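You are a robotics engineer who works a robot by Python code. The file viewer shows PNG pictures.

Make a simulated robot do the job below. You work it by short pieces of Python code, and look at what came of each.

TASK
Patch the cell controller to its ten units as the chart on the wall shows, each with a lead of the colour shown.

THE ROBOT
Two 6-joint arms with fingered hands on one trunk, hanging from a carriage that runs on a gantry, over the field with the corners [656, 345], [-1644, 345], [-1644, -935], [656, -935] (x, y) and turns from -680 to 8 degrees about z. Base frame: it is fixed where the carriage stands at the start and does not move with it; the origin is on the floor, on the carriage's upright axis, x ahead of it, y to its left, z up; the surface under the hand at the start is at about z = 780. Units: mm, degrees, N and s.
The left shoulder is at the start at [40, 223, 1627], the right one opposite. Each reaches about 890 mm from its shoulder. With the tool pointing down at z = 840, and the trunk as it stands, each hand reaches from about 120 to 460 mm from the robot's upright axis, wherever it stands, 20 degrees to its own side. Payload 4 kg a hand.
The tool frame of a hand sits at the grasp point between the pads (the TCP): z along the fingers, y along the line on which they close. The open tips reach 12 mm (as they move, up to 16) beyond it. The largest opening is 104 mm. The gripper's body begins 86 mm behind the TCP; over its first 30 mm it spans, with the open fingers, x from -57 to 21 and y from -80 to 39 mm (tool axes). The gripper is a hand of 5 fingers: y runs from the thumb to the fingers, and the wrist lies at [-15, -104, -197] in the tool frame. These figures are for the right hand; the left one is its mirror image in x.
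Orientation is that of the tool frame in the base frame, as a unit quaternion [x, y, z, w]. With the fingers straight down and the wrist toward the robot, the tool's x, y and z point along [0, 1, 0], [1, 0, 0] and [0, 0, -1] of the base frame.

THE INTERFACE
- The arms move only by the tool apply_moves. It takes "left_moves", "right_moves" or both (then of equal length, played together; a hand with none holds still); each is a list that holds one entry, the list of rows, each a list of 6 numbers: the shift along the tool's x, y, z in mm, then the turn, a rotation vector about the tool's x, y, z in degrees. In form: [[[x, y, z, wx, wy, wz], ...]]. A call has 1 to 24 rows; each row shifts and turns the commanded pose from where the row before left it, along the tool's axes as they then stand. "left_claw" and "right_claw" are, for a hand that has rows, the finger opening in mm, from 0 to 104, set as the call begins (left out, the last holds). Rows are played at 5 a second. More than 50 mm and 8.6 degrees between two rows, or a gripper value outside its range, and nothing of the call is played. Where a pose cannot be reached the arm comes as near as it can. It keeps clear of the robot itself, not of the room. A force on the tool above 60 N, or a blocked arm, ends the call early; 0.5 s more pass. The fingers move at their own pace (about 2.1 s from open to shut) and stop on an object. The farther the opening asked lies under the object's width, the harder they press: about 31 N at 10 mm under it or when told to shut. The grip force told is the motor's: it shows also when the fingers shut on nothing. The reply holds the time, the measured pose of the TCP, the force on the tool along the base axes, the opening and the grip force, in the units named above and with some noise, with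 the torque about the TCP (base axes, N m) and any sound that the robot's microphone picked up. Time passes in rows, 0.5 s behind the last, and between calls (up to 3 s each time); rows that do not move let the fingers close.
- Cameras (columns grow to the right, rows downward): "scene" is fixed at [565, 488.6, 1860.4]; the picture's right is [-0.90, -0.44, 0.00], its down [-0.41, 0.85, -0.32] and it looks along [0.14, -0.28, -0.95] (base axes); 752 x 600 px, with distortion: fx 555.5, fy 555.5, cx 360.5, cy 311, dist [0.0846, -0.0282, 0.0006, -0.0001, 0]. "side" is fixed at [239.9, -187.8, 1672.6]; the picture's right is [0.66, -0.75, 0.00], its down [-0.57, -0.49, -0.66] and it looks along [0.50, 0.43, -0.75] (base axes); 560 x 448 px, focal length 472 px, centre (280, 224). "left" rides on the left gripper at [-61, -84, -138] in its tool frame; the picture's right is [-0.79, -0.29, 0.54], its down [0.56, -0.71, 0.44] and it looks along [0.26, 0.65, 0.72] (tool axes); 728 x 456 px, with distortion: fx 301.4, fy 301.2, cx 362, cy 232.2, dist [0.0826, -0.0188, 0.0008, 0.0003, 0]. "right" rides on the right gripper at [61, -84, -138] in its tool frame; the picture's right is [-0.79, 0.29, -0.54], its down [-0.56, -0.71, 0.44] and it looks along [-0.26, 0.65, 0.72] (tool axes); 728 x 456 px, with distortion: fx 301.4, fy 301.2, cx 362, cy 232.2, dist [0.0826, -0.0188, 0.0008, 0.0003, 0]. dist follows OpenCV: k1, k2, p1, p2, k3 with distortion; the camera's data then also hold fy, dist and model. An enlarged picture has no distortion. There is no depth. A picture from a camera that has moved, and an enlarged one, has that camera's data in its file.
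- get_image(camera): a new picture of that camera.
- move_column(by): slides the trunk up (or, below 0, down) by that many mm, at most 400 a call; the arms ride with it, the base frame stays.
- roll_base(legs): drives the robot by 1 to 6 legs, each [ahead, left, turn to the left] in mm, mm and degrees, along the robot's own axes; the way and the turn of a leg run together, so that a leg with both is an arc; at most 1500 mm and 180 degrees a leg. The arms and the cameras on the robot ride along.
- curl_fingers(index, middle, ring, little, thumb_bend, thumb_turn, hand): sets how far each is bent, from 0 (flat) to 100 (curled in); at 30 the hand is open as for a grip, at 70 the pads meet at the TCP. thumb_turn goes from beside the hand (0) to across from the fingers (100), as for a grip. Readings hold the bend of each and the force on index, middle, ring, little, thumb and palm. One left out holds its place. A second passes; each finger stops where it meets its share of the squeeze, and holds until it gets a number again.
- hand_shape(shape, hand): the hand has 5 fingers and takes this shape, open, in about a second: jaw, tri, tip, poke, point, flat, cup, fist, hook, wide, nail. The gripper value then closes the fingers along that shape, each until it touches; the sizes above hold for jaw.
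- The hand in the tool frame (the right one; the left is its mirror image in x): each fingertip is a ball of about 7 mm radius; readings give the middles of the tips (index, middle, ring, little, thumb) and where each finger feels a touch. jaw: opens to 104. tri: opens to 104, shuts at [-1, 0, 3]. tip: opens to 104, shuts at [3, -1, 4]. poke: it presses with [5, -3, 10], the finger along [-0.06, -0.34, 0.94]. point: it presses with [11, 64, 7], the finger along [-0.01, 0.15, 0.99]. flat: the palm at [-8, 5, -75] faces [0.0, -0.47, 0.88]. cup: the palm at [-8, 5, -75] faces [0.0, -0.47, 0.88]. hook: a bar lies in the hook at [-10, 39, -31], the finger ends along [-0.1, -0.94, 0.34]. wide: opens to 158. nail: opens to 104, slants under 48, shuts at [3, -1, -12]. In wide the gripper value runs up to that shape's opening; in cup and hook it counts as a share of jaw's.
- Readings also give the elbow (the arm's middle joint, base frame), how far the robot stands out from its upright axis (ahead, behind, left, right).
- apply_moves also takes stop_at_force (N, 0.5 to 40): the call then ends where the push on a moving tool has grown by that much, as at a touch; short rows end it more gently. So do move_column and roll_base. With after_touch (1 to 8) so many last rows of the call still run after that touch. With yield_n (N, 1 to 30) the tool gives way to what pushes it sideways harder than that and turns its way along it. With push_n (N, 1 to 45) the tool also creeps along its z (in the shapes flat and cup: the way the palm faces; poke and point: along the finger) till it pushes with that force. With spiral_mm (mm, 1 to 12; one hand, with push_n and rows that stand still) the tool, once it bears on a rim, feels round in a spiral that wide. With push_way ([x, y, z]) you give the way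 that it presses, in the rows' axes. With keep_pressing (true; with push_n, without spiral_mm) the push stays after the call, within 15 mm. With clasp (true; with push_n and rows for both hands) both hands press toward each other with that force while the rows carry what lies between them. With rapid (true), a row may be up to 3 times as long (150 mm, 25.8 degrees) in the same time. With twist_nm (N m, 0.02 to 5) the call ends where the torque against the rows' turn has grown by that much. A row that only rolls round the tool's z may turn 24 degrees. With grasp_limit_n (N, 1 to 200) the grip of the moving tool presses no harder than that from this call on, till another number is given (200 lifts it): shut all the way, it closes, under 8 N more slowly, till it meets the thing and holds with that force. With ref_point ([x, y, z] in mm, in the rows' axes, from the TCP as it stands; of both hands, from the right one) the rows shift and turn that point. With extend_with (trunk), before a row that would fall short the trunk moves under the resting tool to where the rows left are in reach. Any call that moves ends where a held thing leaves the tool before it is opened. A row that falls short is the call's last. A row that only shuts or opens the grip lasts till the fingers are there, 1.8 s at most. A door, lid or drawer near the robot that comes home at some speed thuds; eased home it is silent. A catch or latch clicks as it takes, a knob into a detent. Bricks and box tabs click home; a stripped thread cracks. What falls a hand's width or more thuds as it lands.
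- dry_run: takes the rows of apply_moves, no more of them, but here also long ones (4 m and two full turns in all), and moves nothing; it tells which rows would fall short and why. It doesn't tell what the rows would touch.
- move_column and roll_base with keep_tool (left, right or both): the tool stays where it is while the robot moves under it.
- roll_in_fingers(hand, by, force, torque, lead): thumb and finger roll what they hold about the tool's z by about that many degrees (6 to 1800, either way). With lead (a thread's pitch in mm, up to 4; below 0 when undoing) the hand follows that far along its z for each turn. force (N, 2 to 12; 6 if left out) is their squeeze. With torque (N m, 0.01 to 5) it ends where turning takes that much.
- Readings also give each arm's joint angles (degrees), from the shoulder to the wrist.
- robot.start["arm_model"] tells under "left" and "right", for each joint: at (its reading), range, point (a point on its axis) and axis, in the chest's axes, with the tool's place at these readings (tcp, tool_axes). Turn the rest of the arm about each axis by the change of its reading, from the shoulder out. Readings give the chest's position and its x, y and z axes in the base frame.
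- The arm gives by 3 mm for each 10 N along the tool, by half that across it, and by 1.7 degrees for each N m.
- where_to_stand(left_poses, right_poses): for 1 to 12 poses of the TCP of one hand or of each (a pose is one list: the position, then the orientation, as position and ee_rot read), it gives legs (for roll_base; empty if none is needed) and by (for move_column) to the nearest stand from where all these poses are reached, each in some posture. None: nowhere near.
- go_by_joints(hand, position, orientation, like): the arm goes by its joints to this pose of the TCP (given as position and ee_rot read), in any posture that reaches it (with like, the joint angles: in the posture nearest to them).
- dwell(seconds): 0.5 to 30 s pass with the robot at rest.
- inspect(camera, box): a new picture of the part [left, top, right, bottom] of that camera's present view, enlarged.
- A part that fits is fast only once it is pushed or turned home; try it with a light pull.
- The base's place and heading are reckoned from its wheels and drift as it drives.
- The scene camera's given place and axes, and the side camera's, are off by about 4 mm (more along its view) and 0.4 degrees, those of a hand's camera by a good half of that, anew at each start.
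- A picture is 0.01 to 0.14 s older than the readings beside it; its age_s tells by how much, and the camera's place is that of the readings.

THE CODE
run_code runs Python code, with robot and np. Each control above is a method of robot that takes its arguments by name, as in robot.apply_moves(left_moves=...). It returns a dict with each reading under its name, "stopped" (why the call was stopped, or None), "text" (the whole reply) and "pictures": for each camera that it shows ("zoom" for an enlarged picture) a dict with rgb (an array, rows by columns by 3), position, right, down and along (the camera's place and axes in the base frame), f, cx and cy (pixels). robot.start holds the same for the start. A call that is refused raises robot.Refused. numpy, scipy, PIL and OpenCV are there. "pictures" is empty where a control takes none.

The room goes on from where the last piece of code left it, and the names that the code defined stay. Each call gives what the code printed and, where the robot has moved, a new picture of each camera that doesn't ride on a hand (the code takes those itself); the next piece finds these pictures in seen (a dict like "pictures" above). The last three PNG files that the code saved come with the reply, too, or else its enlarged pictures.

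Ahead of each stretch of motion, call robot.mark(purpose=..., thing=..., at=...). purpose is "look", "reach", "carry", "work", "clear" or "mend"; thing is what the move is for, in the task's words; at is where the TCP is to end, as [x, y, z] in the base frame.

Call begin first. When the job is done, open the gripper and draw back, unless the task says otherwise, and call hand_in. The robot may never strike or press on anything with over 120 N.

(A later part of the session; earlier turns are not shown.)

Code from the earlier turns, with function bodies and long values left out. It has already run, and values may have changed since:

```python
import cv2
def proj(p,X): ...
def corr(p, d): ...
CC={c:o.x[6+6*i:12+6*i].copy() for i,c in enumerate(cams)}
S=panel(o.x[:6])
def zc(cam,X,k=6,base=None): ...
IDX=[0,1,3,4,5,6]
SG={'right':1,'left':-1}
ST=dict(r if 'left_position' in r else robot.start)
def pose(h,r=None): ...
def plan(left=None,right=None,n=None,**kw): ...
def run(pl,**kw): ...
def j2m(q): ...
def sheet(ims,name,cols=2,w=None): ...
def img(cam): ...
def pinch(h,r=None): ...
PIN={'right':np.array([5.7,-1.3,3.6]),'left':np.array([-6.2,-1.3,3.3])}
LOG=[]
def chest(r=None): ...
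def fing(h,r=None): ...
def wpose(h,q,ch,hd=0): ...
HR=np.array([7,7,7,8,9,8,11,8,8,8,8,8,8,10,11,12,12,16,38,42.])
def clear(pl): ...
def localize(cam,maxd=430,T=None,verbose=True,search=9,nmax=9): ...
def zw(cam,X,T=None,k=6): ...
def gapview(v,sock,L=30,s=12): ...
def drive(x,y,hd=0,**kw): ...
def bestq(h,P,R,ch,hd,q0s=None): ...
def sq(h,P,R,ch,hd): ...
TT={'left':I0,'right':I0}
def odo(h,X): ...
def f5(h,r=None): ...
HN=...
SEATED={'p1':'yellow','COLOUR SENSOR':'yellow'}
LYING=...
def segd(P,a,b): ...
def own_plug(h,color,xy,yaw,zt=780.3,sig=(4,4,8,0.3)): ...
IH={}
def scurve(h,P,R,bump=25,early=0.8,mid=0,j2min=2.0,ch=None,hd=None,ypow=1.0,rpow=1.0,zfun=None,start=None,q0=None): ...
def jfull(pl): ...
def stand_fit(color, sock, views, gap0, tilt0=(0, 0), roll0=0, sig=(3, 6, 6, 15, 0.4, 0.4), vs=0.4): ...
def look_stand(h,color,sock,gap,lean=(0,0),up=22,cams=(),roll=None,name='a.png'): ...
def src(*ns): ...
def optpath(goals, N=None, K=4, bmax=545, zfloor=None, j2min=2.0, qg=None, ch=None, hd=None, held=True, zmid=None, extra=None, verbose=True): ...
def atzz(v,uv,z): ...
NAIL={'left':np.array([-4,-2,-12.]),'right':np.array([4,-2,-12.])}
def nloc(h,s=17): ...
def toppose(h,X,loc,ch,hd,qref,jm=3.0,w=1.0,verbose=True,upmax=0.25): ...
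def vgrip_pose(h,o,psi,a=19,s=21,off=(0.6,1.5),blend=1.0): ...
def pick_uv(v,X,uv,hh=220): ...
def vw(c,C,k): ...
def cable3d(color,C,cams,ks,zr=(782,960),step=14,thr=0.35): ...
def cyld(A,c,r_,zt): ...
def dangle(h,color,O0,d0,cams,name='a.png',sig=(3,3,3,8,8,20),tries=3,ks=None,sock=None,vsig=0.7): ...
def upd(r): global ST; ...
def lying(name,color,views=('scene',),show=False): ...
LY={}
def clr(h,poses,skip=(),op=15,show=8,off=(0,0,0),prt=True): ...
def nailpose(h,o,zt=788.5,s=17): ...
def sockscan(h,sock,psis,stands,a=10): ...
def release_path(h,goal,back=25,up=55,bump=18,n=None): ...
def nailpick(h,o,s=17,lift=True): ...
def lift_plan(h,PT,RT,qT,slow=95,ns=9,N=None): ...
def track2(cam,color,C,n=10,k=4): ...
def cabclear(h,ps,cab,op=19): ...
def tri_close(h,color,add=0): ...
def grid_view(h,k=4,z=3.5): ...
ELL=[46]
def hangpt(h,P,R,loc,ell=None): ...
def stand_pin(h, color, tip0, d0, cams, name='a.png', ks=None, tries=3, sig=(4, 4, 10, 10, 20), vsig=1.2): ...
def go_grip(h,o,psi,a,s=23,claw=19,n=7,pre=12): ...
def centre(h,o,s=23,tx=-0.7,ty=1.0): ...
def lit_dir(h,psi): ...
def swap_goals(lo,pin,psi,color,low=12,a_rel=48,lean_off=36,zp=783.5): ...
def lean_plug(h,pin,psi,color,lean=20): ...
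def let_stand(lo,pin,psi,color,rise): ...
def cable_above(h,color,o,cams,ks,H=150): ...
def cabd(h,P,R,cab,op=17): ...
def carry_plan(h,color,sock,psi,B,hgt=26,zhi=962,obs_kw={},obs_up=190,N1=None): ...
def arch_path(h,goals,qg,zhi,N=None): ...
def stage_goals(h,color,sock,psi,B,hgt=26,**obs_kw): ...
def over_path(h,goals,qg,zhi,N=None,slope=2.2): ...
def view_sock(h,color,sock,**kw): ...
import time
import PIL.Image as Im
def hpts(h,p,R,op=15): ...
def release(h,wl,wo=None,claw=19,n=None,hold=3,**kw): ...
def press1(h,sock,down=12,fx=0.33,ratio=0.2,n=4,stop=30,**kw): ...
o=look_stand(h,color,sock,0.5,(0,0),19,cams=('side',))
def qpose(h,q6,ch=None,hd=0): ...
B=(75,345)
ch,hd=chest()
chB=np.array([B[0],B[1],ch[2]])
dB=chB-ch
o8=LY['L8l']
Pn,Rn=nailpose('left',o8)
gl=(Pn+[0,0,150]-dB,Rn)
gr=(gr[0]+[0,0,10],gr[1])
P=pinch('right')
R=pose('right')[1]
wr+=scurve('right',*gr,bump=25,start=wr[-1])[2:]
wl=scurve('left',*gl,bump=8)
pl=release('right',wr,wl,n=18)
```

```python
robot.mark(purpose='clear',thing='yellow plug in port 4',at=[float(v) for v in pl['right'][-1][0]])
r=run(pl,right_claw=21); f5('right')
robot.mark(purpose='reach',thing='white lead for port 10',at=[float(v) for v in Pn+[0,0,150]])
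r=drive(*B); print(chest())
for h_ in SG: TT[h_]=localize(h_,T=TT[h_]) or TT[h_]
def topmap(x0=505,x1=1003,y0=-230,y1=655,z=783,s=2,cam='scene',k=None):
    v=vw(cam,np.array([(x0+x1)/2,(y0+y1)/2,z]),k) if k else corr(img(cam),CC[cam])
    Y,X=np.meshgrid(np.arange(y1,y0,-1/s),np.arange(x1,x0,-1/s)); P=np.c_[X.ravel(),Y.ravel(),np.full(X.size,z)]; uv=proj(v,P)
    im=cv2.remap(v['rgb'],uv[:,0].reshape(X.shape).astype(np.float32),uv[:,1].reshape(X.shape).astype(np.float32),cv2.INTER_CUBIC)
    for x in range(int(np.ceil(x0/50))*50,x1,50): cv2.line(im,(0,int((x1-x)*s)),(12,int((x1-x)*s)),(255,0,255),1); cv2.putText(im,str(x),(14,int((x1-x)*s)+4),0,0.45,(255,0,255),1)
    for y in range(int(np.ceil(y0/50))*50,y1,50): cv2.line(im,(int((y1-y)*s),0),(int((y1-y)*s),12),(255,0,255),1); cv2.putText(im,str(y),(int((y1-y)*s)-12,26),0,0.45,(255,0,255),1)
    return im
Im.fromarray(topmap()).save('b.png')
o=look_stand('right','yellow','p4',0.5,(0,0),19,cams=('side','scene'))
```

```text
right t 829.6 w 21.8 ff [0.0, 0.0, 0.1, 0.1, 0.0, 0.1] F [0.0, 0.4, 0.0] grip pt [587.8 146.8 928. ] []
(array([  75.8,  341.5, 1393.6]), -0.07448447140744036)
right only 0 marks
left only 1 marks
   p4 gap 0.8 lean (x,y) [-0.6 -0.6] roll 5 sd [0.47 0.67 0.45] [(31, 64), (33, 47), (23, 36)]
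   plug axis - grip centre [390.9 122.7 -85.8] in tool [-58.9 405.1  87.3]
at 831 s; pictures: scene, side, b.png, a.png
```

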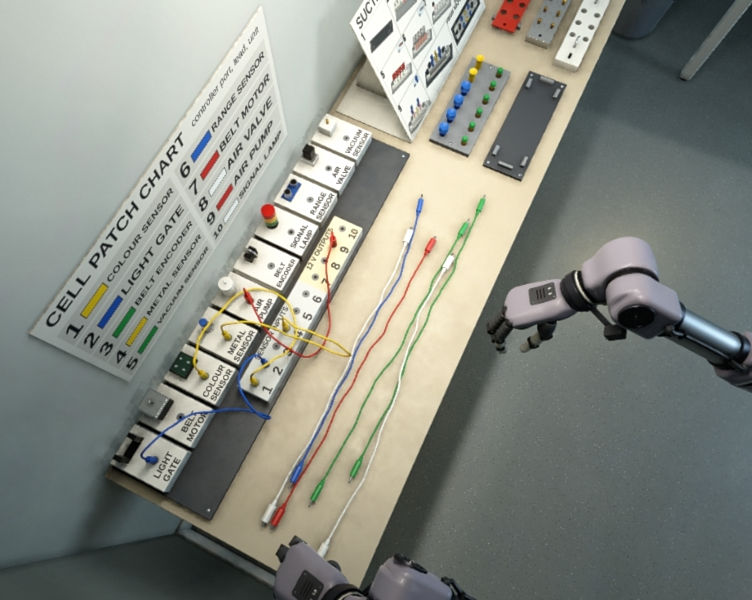

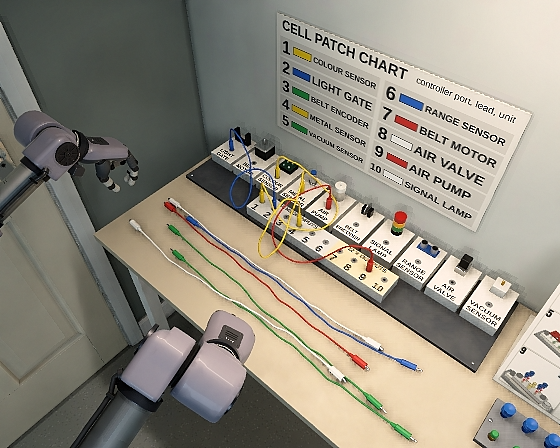

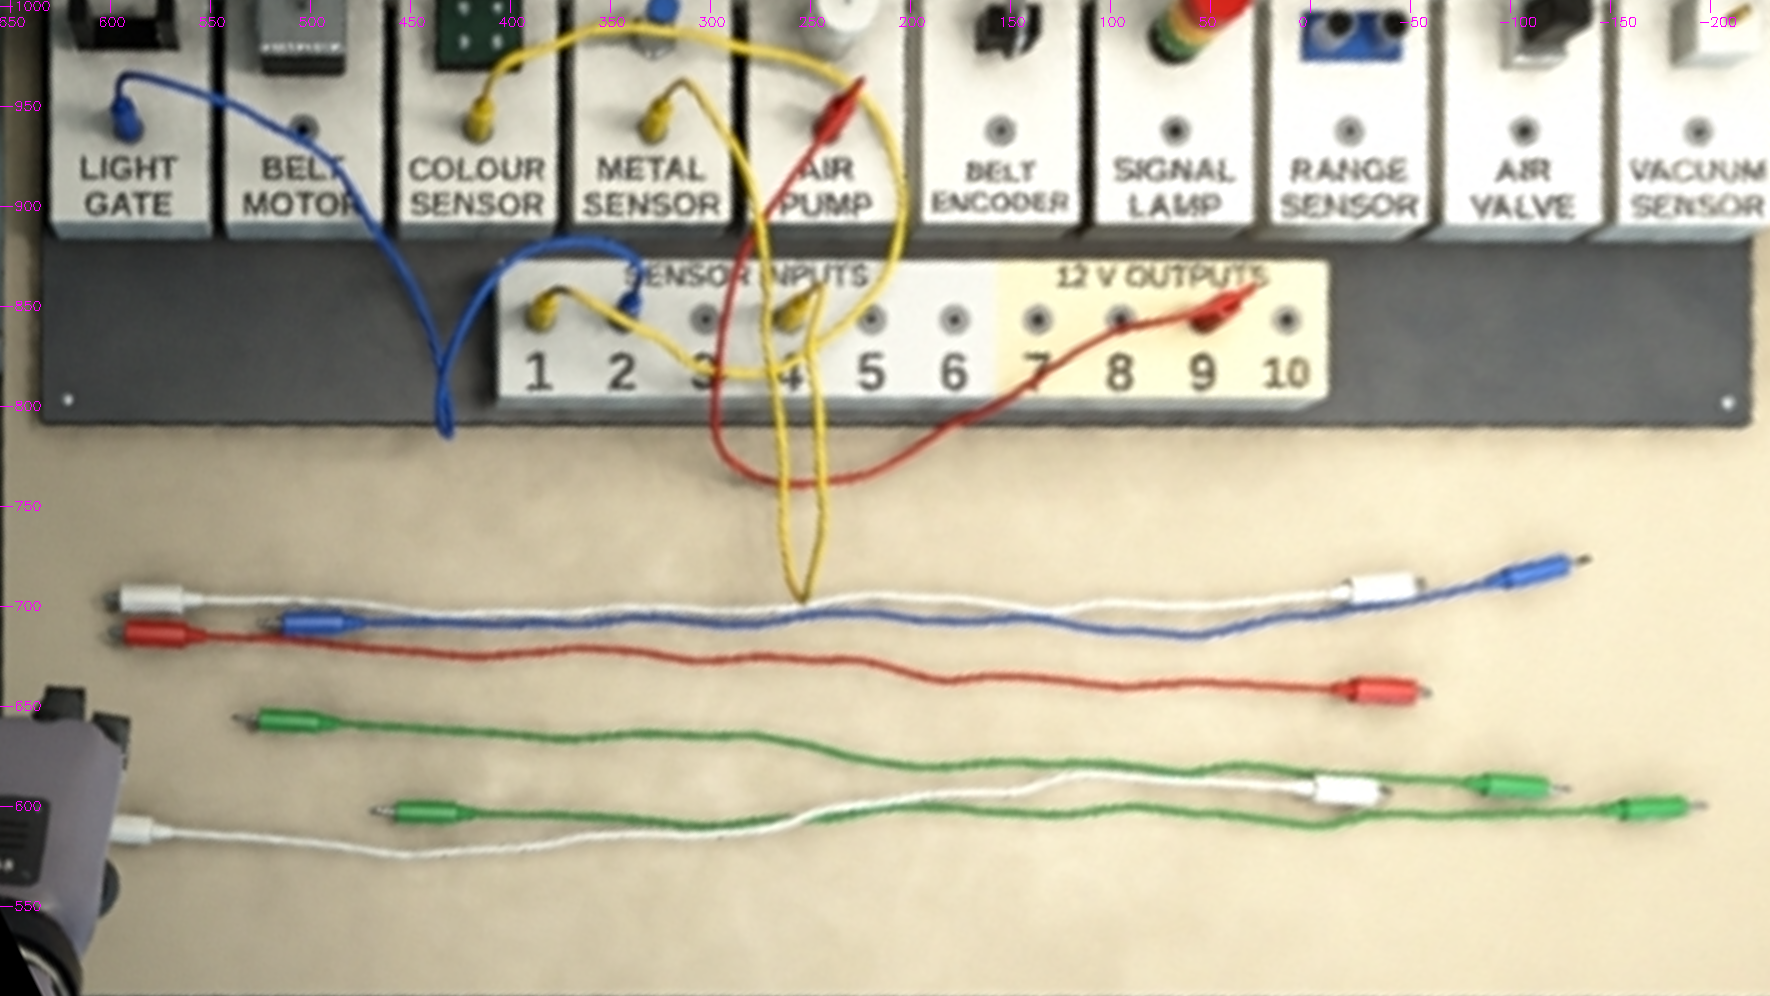

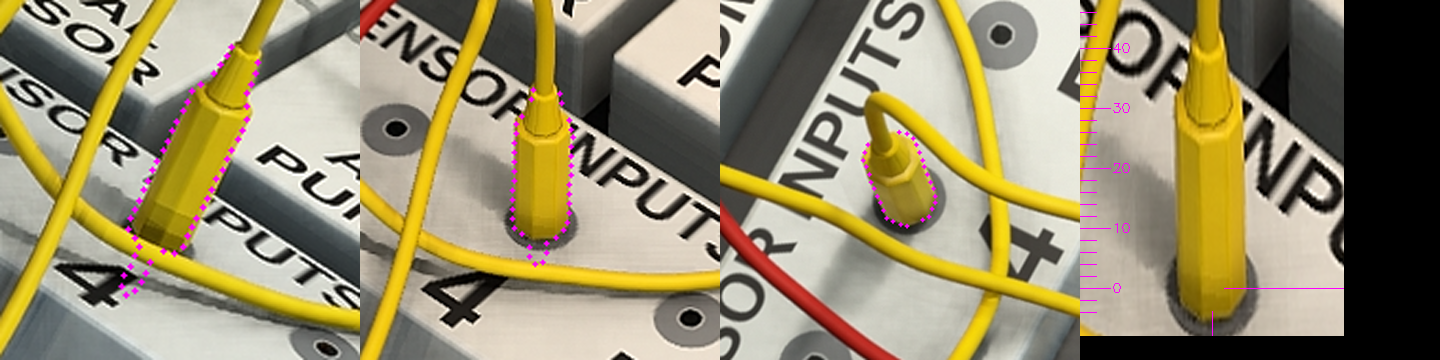

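```python
def seat_check(socks,cams=('side','right'),name='a.png'):
    ims=[]
    for k in socks:
        col=SEATED[k]; C=S[k]+[0,0,16]; vs=[(zw(c,C,TT[c],6) if c in SG else zw(c,C)) for c in cams]; vs=[v for v in vs if v is not None]
        print(k,end=' '); o=stand_fit(col,k,vs,0.5,(0,0),0,sig=(2,2,2,25,0.6,0.6)); ims+=[gapview(v,k,L=46,s=5) for v in vs]
    sheet(ims,name,8)
seat_check(['p1','p2','p4','METAL SENSOR','COLOUR SENSOR','p9','AIR PUMP'])
```

```text
p1    p1 gap 0.6 lean (x,y) [-0.9 -0.7] roll -15 sd [0.51 1.14 0.76] [(32, 50), (63, 93)]
p2    p2 gap 0.9 lean (x,y) [-0.8 -1.3] roll -17 sd [0.53 1.08 0.64] [(25, 49), (54, 97)]
p4    p4 gap 1.7 lean (x,y) [-1.6 -0.1] roll -4 sd [0.5  0.97 0.5 ] [(34, 47), (68, 97)]
METAL SENSOR    METAL SENSOR gap 0.7 lean (x,y) [-1.1 -1.4] roll 24 sd [0.54 1.23 0.61] [(25, 48), (54, 93)]
COLOUR SENSOR    COLOUR SENSOR gap 0.2 lean (x,y) [ 0.4 -1.5] roll -13 sd [0.48 1.22 0.74] [(33, 49), (59, 91)]
p9    p9 gap 0.6 lean (x,y) [-1.2 -0. ] roll 17 sd [0.95 1.24 0.74] [(35, 44), (0, 104)]
AIR PUMP    AIR PUMP gap 0.8 lean (x,y) [-0.8 -1.1] roll 15 sd [0.48 1.08 0.47] [(35, 47), (56, 87)]
at 831 s; pictures: a.png
```

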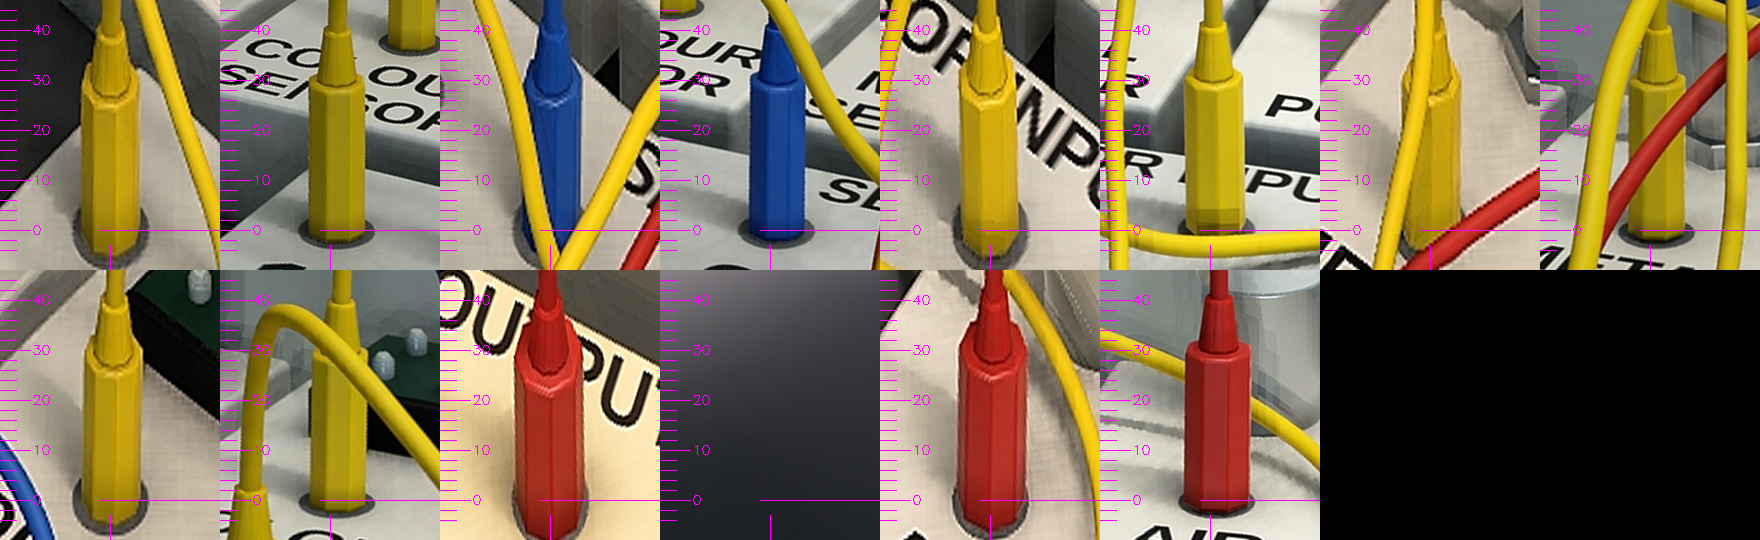

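```python
def hover(h,o,claw,hz=26,shape=True,n=7,other=None):
    Pn,Rn=nailpose(h,o); P=odo(h,Pn)+[0,0,hz] if False else Pn+[0,0,hz]
    if shape: upd(robot.hand_shape(shape='nail',hand=h))
    pl=plan(**{h:[(P,Rn)]},n=n); jfull(pl); r=run(pl,**{h+'_claw':claw}); fing(h); return r
robot.mark(purpose='reach',thing='white lead for port 10',at=[float(v) for v in Pn])
hover('left',o8,23)
oo=own_plug('left','white',o8['O'][:2],o8['yaw']); sheet(oo['ov'],'a.png',2)
```

```text
left 7 rows; end q [  5.  -1.  81.   2. -47.  -5.] j2 margin 9.3 err 0.0 min|q6| 47 max joint step 4 row max 21 mm 0.0 deg
  left bend [72.0, 93.0, 95.0, 96.0, 50.0, 100.0] tips [-8.3, 18.0, -11.5] [-1.2, -22.3, -12.9] ff 0.0 0.0 w 26.8 grip 3.9 F [0.1, 0.5, 0.5] touch [] tipsw [[608.3, 586.6, 813.5], [568.6, 596.5, 813.3]] 
left own view: front [587.37 610.03 787.05] mid [586.17 593.07] yaw 85.9 sd [0.19 0.12 0.17 0.27] [(119, 181)]
at 834 s; pictures: scene, side, a.png
```

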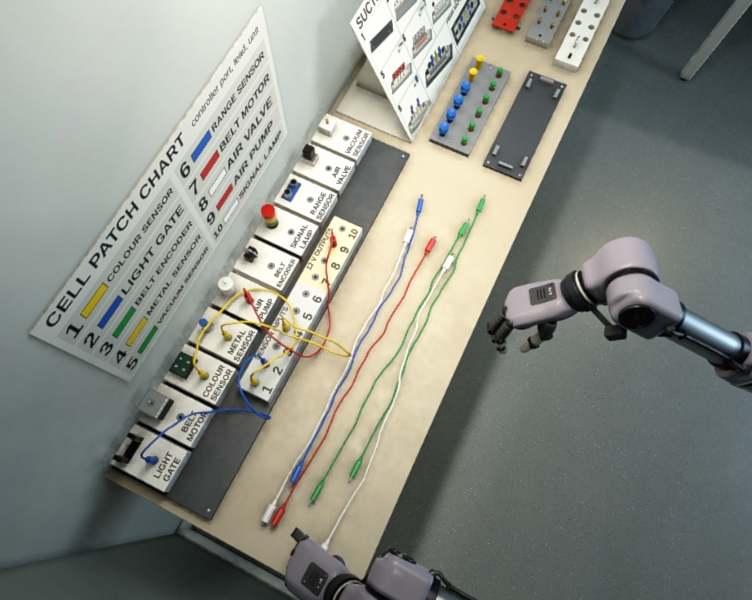

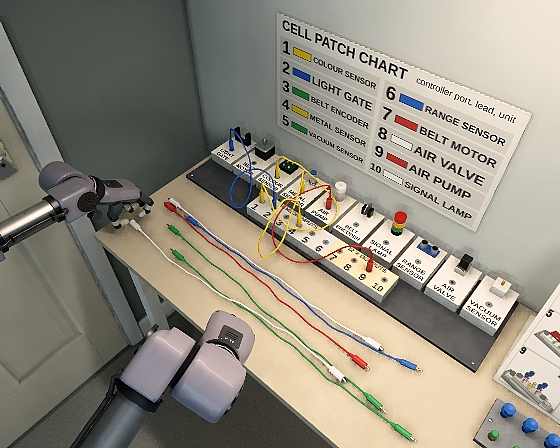

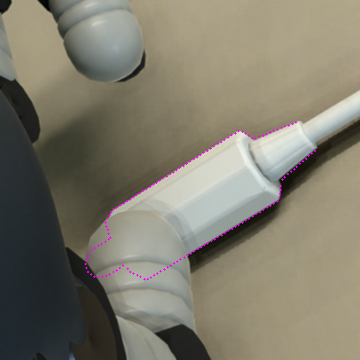

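```python
r=nailpick('left',oo)
v=zc('left',pose('left')[0]+pose('left')[1]@NAIL['left'],4); Im.fromarray(v['rgb']).save('a.png')
ch,hd=chest()
ELL[0]=22
for zt in (1395,):
    PT,RT,qT=toppose('left',[565,ch[1]-115,zt],nloc('left'),ch,hd,[56,-18,0,83,74,-78,-27])
```

```text
left bend [72.0, 93.0, 95.0, 96.0, 50.0, 100.0] tips [-8.3, 18.0, -11.5] [-1.2, -20.1, -13.6] ff 0.0 0.0 w 23.7 grip 0.1 F [0.3, 1.0, 0.0] touch [] tipsw [[606.2, 586.5, 790.1], [568.7, 596.3, 791.0]] 
  left bend [72.0, 93.0, 95.0, 96.0, 50.0, 100.0] tips [-8.3, 18.0, -11.5] [-1.2, -20.1, -13.6] ff 0.0 0.1 w 23.7 grip 0.1 F [-0.2, -0.1, -0.2] touch [] tipsw [[606.1, 588.0, 788.0], [568.6, 597.8, 788.9]] 
  left bend [74.0, 99.0, 100.0, 100.0, 50.0, 100.0] tips [-6.8, 9.3, -12.3] [-1.2, -13.7, -13.9] ff 4.4 6.4 w 9.4 grip 5.5 F [-1.0, -0.3, 3.7] touch [[-6.0, 4.2, -12.4], [-2.1, -9.4, -11.0]] tipsw [[597.9, 589.7, 788.1], [575.3, 597.0, 789.0]] 
  left bend [74.0, 99.0, 100.0, 100.0, 50.0, 100.0] tips [-6.8, 9.3, -12.3] [-1.1, -14.4, -13.3] ff 3.8 3.8 w 8.3 grip 4.7 F [0.7, 0.6, 0.7] touch [[-5.9, 4.3, -11.8], [0.7, -7.9, -12.9]] tipsw [[597.7, 588.4, 802.3], [574.5, 595.8, 802.5]] 
top left [ 50. -18.  81.  88. -84. -34.] j2 3.0 pinch [ 615.  203. 1368.] hang [ 565.  228. 1395.] pin dir [ 0.95 -0.2  -0.25] index side [-0.95  0.2   0.25] z [-0.28 -0.88 -0.37] wrist [ 669.  367. 1358.] cost 0.0
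at 839 s; pictures: scene, side, a.png
```

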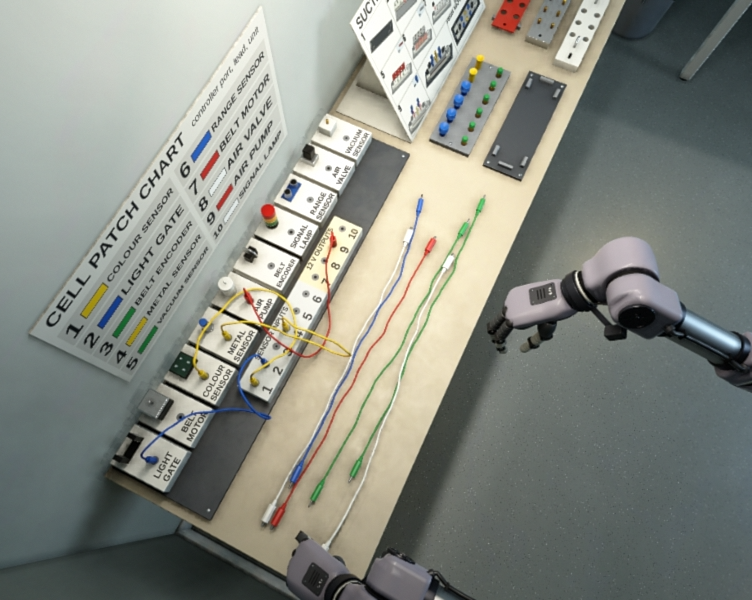

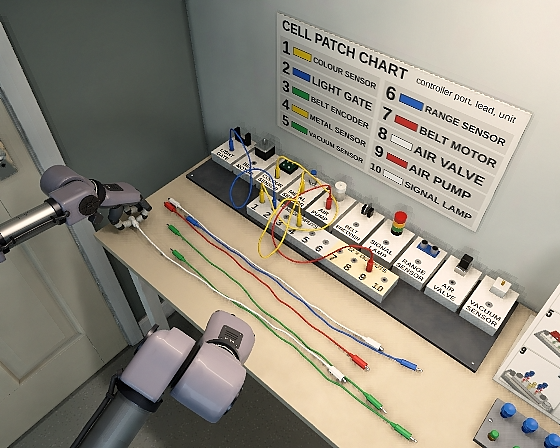

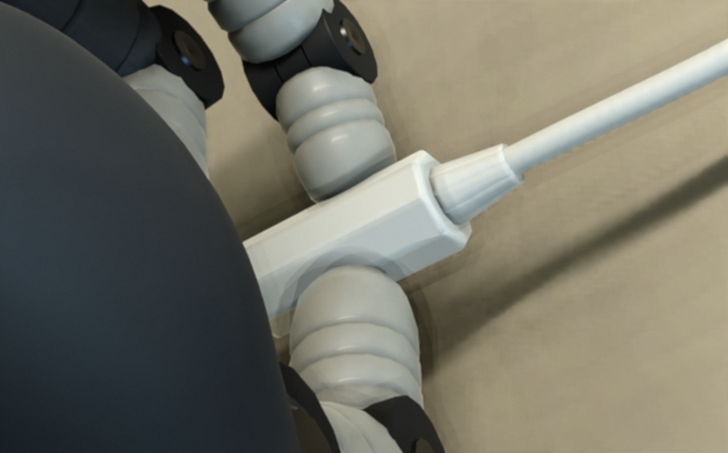

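```python
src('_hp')
PT,RT,qT=toppose('left',[553,ch[1]-60,1374],nloc('left'),ch,hd,[56,-18,0,83,74,-78,-27])
pl=lift_plan('left',PT,RT,qT); jfull(pl); clear(pl)
print([hangpt('left',p+R@PIN['left'],R,nloc('left')).round(0).astype(int).tolist() for p,R in pl['left']])
```

```text
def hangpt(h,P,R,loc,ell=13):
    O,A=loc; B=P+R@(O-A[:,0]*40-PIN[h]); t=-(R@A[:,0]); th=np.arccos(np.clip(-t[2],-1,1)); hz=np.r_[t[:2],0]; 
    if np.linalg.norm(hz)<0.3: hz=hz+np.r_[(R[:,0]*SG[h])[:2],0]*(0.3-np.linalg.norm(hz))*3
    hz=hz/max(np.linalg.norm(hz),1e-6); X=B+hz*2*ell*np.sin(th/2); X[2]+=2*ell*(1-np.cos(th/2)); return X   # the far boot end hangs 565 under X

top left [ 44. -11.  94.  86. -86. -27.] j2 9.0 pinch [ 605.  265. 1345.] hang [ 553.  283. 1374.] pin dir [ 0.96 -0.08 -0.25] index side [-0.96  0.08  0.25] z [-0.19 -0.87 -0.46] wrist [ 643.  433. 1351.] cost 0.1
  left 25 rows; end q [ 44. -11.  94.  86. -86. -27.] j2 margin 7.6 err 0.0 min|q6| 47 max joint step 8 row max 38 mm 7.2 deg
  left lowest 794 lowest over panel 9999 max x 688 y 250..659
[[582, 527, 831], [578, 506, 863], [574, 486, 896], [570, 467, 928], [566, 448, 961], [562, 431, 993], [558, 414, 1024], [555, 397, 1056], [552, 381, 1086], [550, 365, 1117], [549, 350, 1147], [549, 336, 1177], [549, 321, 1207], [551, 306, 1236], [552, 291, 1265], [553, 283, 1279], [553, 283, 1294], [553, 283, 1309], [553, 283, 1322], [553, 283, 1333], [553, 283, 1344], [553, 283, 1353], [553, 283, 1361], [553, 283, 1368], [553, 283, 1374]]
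at 839 s; pictures: none, as the robot has not moved
```

```python
ps=pl['left']; robot.mark(purpose='carry',thing='white lead for port 10',at=[float(v) for v in ps[-1][0]+[0,-182,0]])
P1,R1=ps[14][0]+ps[14][1]@PIN['left']-[0,0,25],ps[14][1]
pl1=optpath({'left':(PT-[0,0,135],RT)},qg={'left':qT},held=False,zmid={'left':pinch('left')[2]}); jfull(pl1)
r=run(pl1); fing('left')
if min(r['left_finger forces'][0],r['left_finger forces'][4])>2:
    r=drive(75,160); fing('left')
    p,R=pose('left'); w=np.linspace(1.6,0.45,12); zs=np.cumsum(w)/w.sum()*135
    r=run({'left':[(p+[0,0,z],R) for z in zs]}); fing('left')
print(hangpt('left',pinch('left'),pose('left')[1],nloc('left')))
C=np.array([570,70,800.]); TT['right']=localize('right',T=TT['right']) or TT['right']
sheet([vw('scene',C,5)['rgb'],vw('side',C,4)['rgb'],vw('right',C,1.5)['rgb']],'a.png',2)
```

```text
left 15 rows; end q [ 35. -10.  86.  89. -87. -45.] j2 margin 7.3 err 0.0 min|q6| 47 max joint step 8 row max 39 mm 7.4 deg
  left bend [74.0, 99.0, 100.0, 100.0, 50.0, 100.0] tips [-6.8, 9.3, -12.3] [0.0, -14.2, -12.9] ff 3.6 4.1 w 8.2 grip 4.8 F [0.4, 0.0, -0.1] touch [[-5.8, 3.9, -12.1], [-2.1, -8.3, -12.9]] tipsw [[609.0, 275.8, 1226.6], [611.4, 287.2, 1205.1]] 
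  left bend [75.0, 100.0, 100.0, 100.0, 50.0, 100.0] tips [-7.0, 8.5, -12.5] [0.0, -14.2, -12.9] ff 4.3 4.3 w 8.9 grip 4.7 F [-0.1, 0.2, -0.4] touch [[-5.4, 3.8, -13.2], [-2.4, -8.7, -13.4]] tipsw [[607.4, 95.9, 1225.3], [610.0, 106.7, 1204.4]] 
  left bend [74.0, 100.0, 100.0, 100.0, 50.0, 100.0] tips [-7.2, 9.7, -12.3] [-0.1, -14.0, -13.3] ff 4.1 4.2 w 8.6 grip 5.0 F [-0.6, -0.2, -0.3] touch [[-4.9, 3.7, -13.3], [-2.0, -8.0, -12.3]] tipsw [[608.9, 94.1, 1362.9], [611.5, 106.0, 1341.4]] 
[ 552.84  103.82 1374.98]
right only 0 marks
at 848 s; pictures: scene, side, a.png
```

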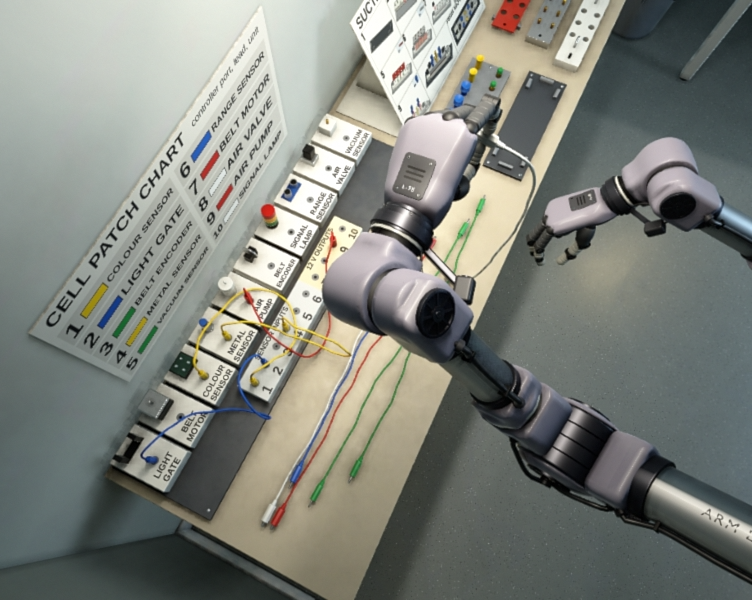

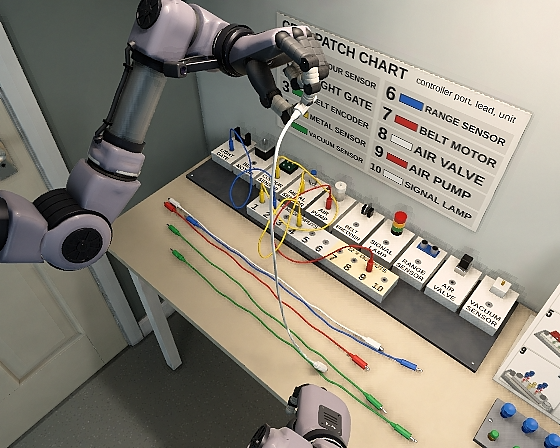

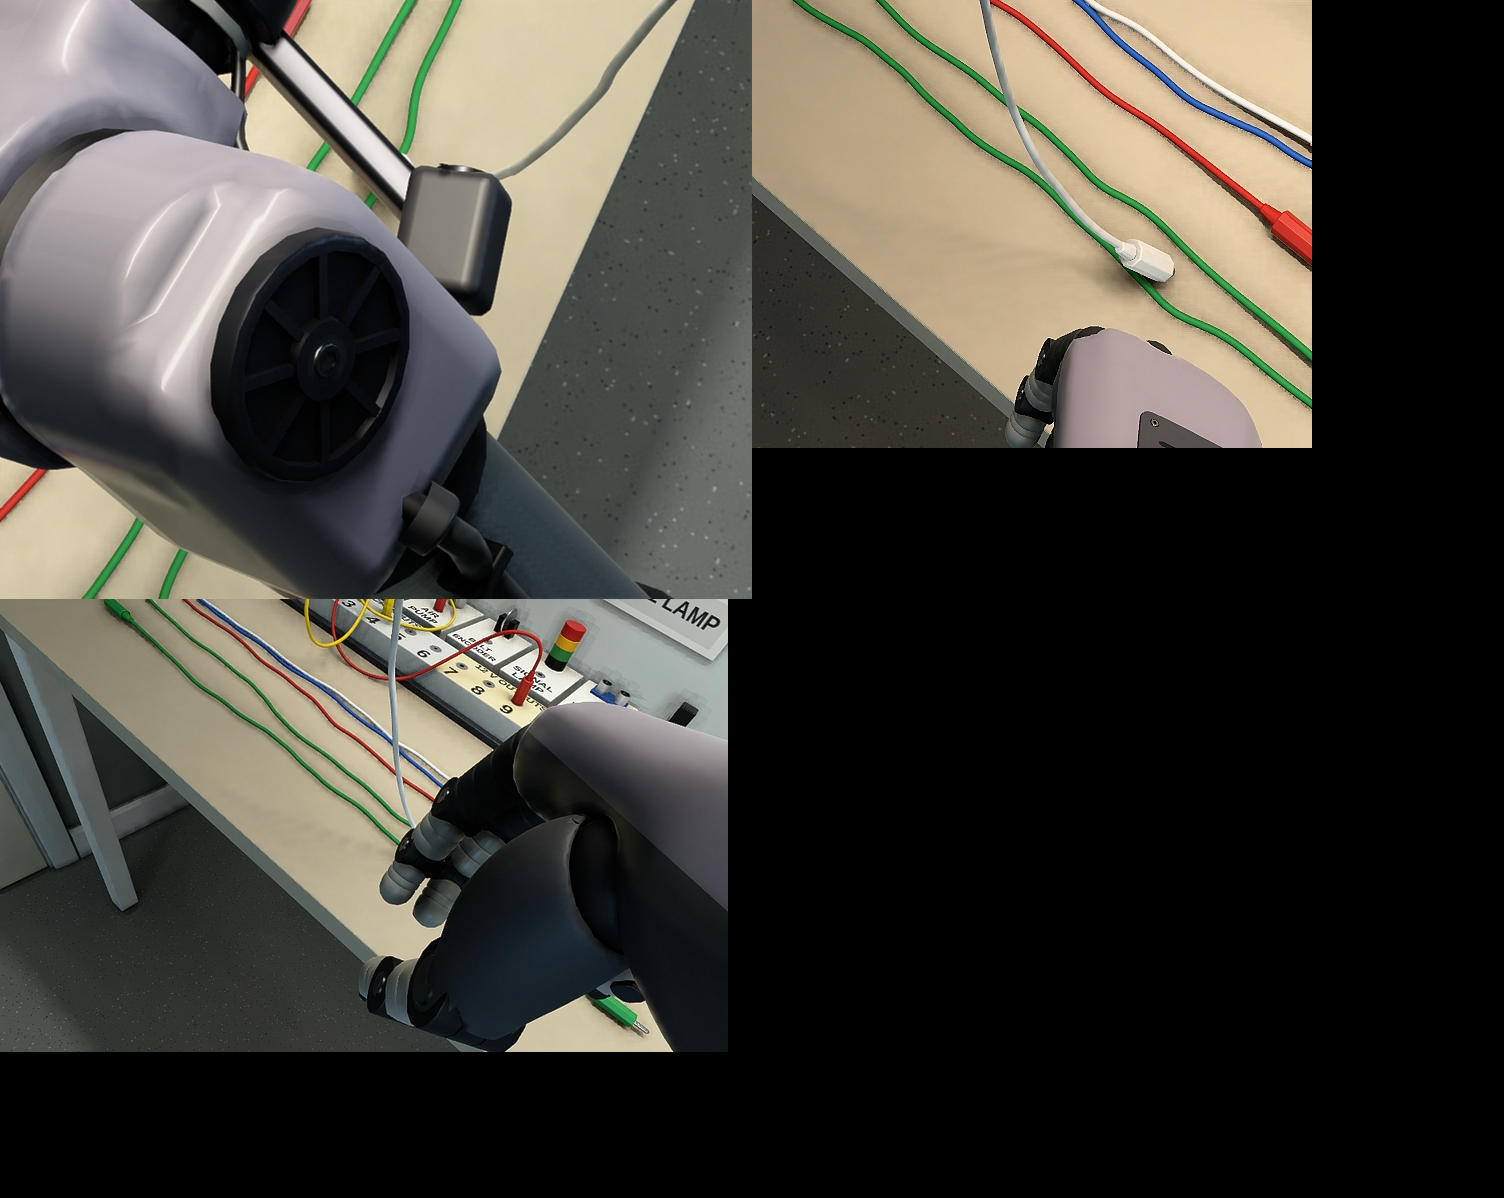

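```python
v=vw('side',np.array([600,20,795.]),6); 
vs0=vw('side',C,4); t0=atzz(vs0,np.array([1178-752,277.]),783); print(t0)
vl=vw('left',t0+[0,20,15],6) ; print(None if vl is None else (vl['position'],proj(vl,t0)))
o=stand_pin('right','white',t0[:2],(0.25,-0.7,-0.6),('side','left'),sig=(5,5,15,15,20),tries=5)
print(cable_above('right','white',o,('side','right','scene'),(3,2,3)) is None)
```

```text
[602.88   3.23 783.  ]
(array([ 564.65,  253.78, 1354.74]), array([ -361.18, -1843.02]))
white pin at [603.5   7.9 780.3] dir [ 0.45 -0.38 -0.81] tilt 36 sd [0.3 0.4 0.6 1.2] [(41, 54), (0, 0)] shift [-0.  0.  0.]
   in tool: at tips level [102.6 104.7] s 221.2 a 51 yaw 15
cable [[581, 27, 820], [571, 32, 842], [564, 39, 862], [560, 44, 878], [555, 50, 895], [532, 73, 1083]]
False
at 848 s; pictures: a.png
```

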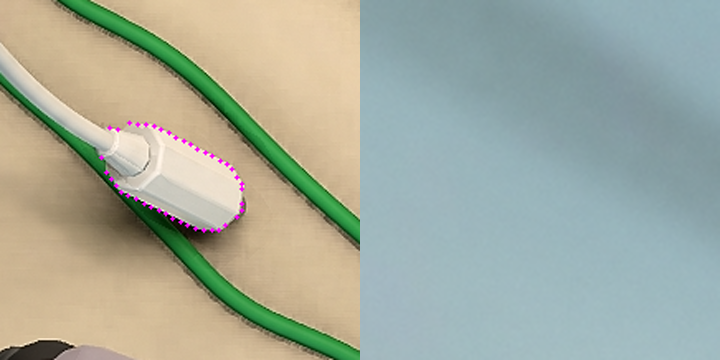

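```python
print(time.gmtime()[3:5],ST['time_s'],chest())
def tip_over(hi,lo,pin,psi,color,B,zt,over=2.5,lean_off=34,back=50,up=45,n=14):
    # plan at stand B: the top passes over the pin to the taker's little-finger side; the taker comes near
    ch,hd=chest(); pin=np.array(pin[:2],float); lit=lit_dir(lo,psi)[:2]; loc=nloc(hi) if hi not in HOLD else IH[hi]['loc']
    P0_,R0=pinch(hi),pose(hi)[1]; H0=hangpt(hi,P0_,R0,loc); H1=np.r_[pin+lit*lean_off,zt]; L0=np.linalg.norm(H0[:2]-pin); ws=[]
    for t in np.linspace(0,1,9)[1:]:
        X=H0+(H1-H0)*t; d=np.linalg.norm(X[:2]-pin); zc_=zt+over*(1-(d/lean_off)**2) if d<lean_off else zt-(d-lean_off)*0.15
        X[2]=min(zc_,H0[2]+(zt+over-H0[2])*t*2.6) if H0[2]<zt else zc_; ws.append((P0_+X-H0,R0))
    oo=lean_plug(lo,pin,psi,color); P,R,u=vgrip_pose(lo,oo,psi,a=8,s=23,off=(1.7,1.5)); Pp=P-u*back-oo['A'][:,0]*up
    pl=plan(**{hi:ws,lo:scurve(lo,Pp,R,bump=8,ypow=1.5)},n=n); jfull(pl); clr(lo,pl[lo],op=20,show=10); print('  taker at grip',sq(lo,P,R,ch,hd))
    Hs=[hangpt(hi,p+R_@PIN[hi],R_,loc) for p,R_ in pl[hi]]
    print('  hand to cable',[int(min(segd(hpts(lo,p,R_,18),np.r_[pin*0.5+H[:2]*0.5,815],H)-HR)) for (p,R_),H in zip(pl[lo],Hs)]); return pl,oo
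HOLD=set()
ch,hd=chest(); pin=o['tip'][:2].copy(); B=(108,106)
oo=lean_plug('right',pin,125,'white'); P,R,u=vgrip_pose('right',oo,125,a=8,s=23,off=(1.7,1.5)); print(sq('right',P,R,np.r_[B,ch[2]],0))
H1=np.r_[pin+lit_dir('right',125)[:2]*34,1389]; H0=hangpt('left',pinch('left'),pose('left')[1],nloc('left'))
print(sq('left',pinch('left')+H1-H0,pose('left')[1],np.r_[B,ch[2]],0))
```

```text
(13, 25) 847.7 (array([  74.5,  159.5, 1392.5]), 0.051566187638906434)
[ 16  -1  70  44 -69 -35] e0 j10
[ 53 -18  79  80 -83 -33] e0 j2
at 848 s; pictures: none, as the robot has not moved
```

```python
robot.mark(purpose='reach',thing='far plug of the white lead',at=[float(v) for v in P])
r=drive(*B); fing('left')
pl,oo=tip_over('left','right',pin,125,'white',B,1388.5)
```

```text
left bend [74.0, 100.0, 100.0, 100.0, 50.0, 100.0] tips [-7.2, 9.7, -12.3] [-0.1, -14.0, -13.3] ff 4.1 4.3 w 8.6 grip 5.6 F [0.7, 0.5, 0.2] touch [[-5.2, 4.1, -13.2], [-2.1, -8.4, -13.6]] tipsw [[642.4, 42.2, 1361.6], [645.1, 54.1, 1340.1]] 
  left 14 rows; end q [ 52. -19.  79.  80. -83. -33.] j2 margin 2.1 err 0.0 min|q6| 83 max joint step 2 row max 7 mm 0.0 deg
  right 14 rows; end q [ 23.   5.  65.  49. -72. -35.] j2 margin 17.1 err 0.0 min|q6| 72 max joint step 7 row max 15 mm 1.3 deg
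   right clear: >10
  taker at grip [ 16  -1  71  44 -69 -35] e0 j11
  hand to cable [119, 108, 97, 87, 78, 69, 60, 53, 47, 44, 43, 42, 43, 43]
at 850 s; pictures: scene, side
```

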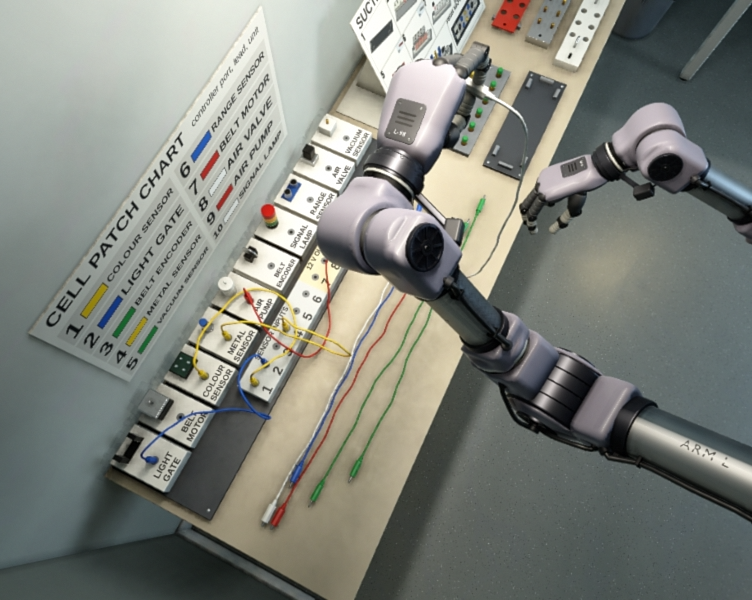

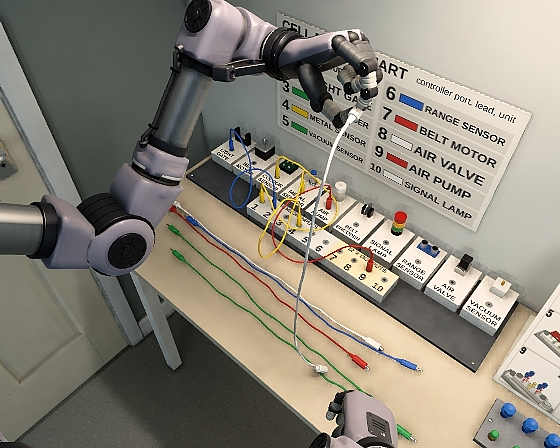

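```python
r=run(pl); fing('left')
TT['right']=localize('right',T=TT['right']) or TT['right']
o=stand_pin('right','white',pin,oo['A'][:,0],('right','side'),sig=(6,6,15,15,20),tries=5)
C=np.r_[pin,830]; sheet(o['ov']+[vw('right',C,2)['rgb'],vw('side',C,4)['rgb']],'a.png',2)
```

```text
left bend [74.0, 100.0, 100.0, 100.0, 50.0, 100.0] tips [-7.2, 9.7, -12.3] [-1.0, -13.7, -12.9] ff 4.0 4.5 w 8.5 grip 5.0 F [0.6, 0.4, 0.3] touch [[-5.3, 4.0, -12.6], [-2.1, -9.2, -12.9]] tipsw [[679.2, -29.6, 1377.3], [681.0, -18.1, 1356.1]] 
right 13 marks, residual med 0.11 max 0.25 panel-odom at pinch [-1.76  2.34  0.28] rot [ 0.18 -0.11 -0.28]
white pin at [603.    8.1 780.4] dir [ 0.05  0.35 -0.94] tilt 21 sd [0.1 0.3 0.3 0.3] [(68, 77), (40, 45)] shift [0.1 1.3 0.2]
   in tool: at tips level [ 54.8 -20.4] s 77.5 a 13 yaw 12
at 855 s; pictures: scene, side, a.png
```

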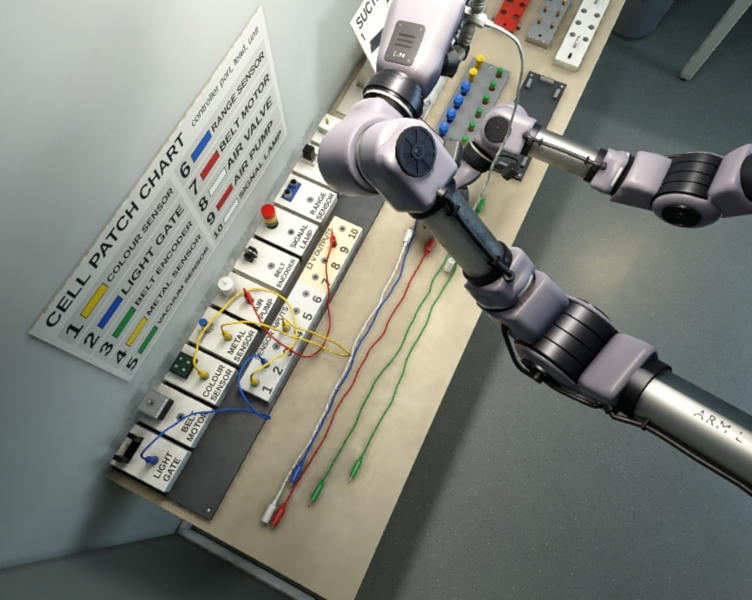

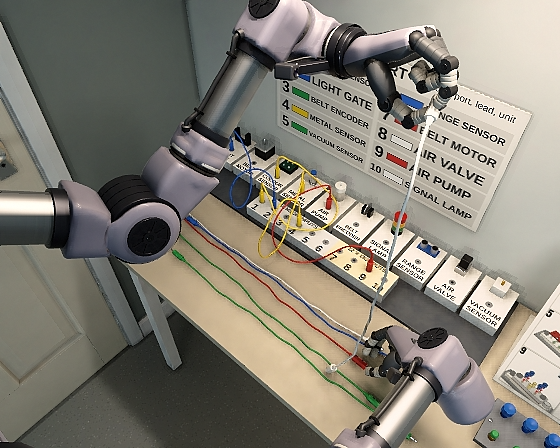

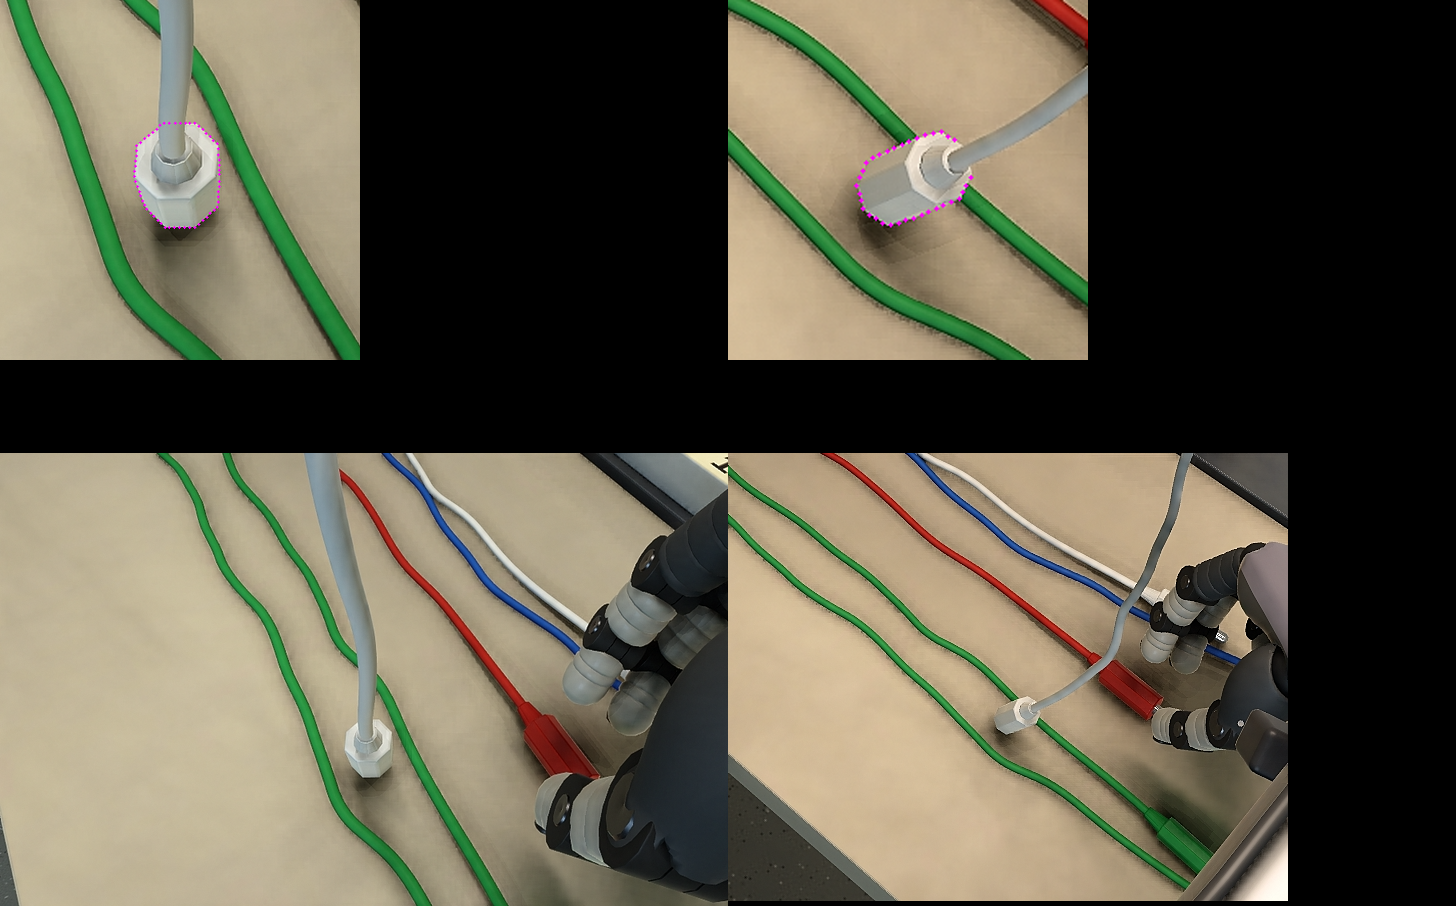

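```python
def grip_scan(h,o,color,psis,As,cams,ks):
    cab=cable_above(h,color,o,cams,ks); ch,hd=chest()
    for psi in psis:
        s=''
        for a in As:
            P,R,u=vgrip_pose(h,o,psi,a=a,s=23,off=(1.7,1.5)); A=hpts(h,P-R@PIN[h],R,12)
            D=np.min([segd(A[5:],cab[i],cab[i+1]) for i in range(len(cab)-1)],0)-HR[5:]; k=D.argmin()
            cl=np.array([R.T@(c-(P-R@PIN[h])) for c in cab]); zc_=np.interp(80,-cl[:,2],cl[:,0]*SG[h]); yc=np.interp(80,-cl[:,2],cl[:,1])
            q,e,m=bestq(h,P,R,ch,hd); c=clr(h,[(P-R@PIN[h],R)],op=18,prt=False)
            s+=' | a%d %s %.0f palm(%.0f,%.0f) j%.0f e%.0f %s %.0f'%(a,HN[k+5],D[k],zc_,yc,j2m(q),e,c[1]+'/'+c[2],c[0])
        print(psi,s)
grip_scan('right',o,'white',(100,110,120),(4,8,12),('side','right','scene'),(3,2,3))
```

```text
cable [[600, -9, 827], [599, -24, 866], [594, -57, 1091]]
100  | a4 iMCP 11 palm(13,4) j4 e0 L8r/itip 17 | a8 iMCP 11 palm(19,4) j6 e0 L8r/itip 17 | a12 iMCP 12 palm(25,5) j8 e0 L8r/itip 17
110  | a4 iMCP 10 palm(13,6) j7 e0 L8r/itip 17 | a8 iMCP 10 palm(19,6) j9 e0 L8r/itip 17 | a12 iMCP 11 palm(25,6) j11 e0 L8r/itip 18
120  | a4 iMCP 9 palm(12,7) j10 e0 L8r/itip 18 | a8 iMCP 9 palm(18,7) j12 e0 L8r/itip 18 | a12 iMCP 10 palm(25,7) j13 e0 L8r/itip 18
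at 855 s; pictures: 5274_zoom.png, 5276_zoom.png, 5278_zoom.png
```

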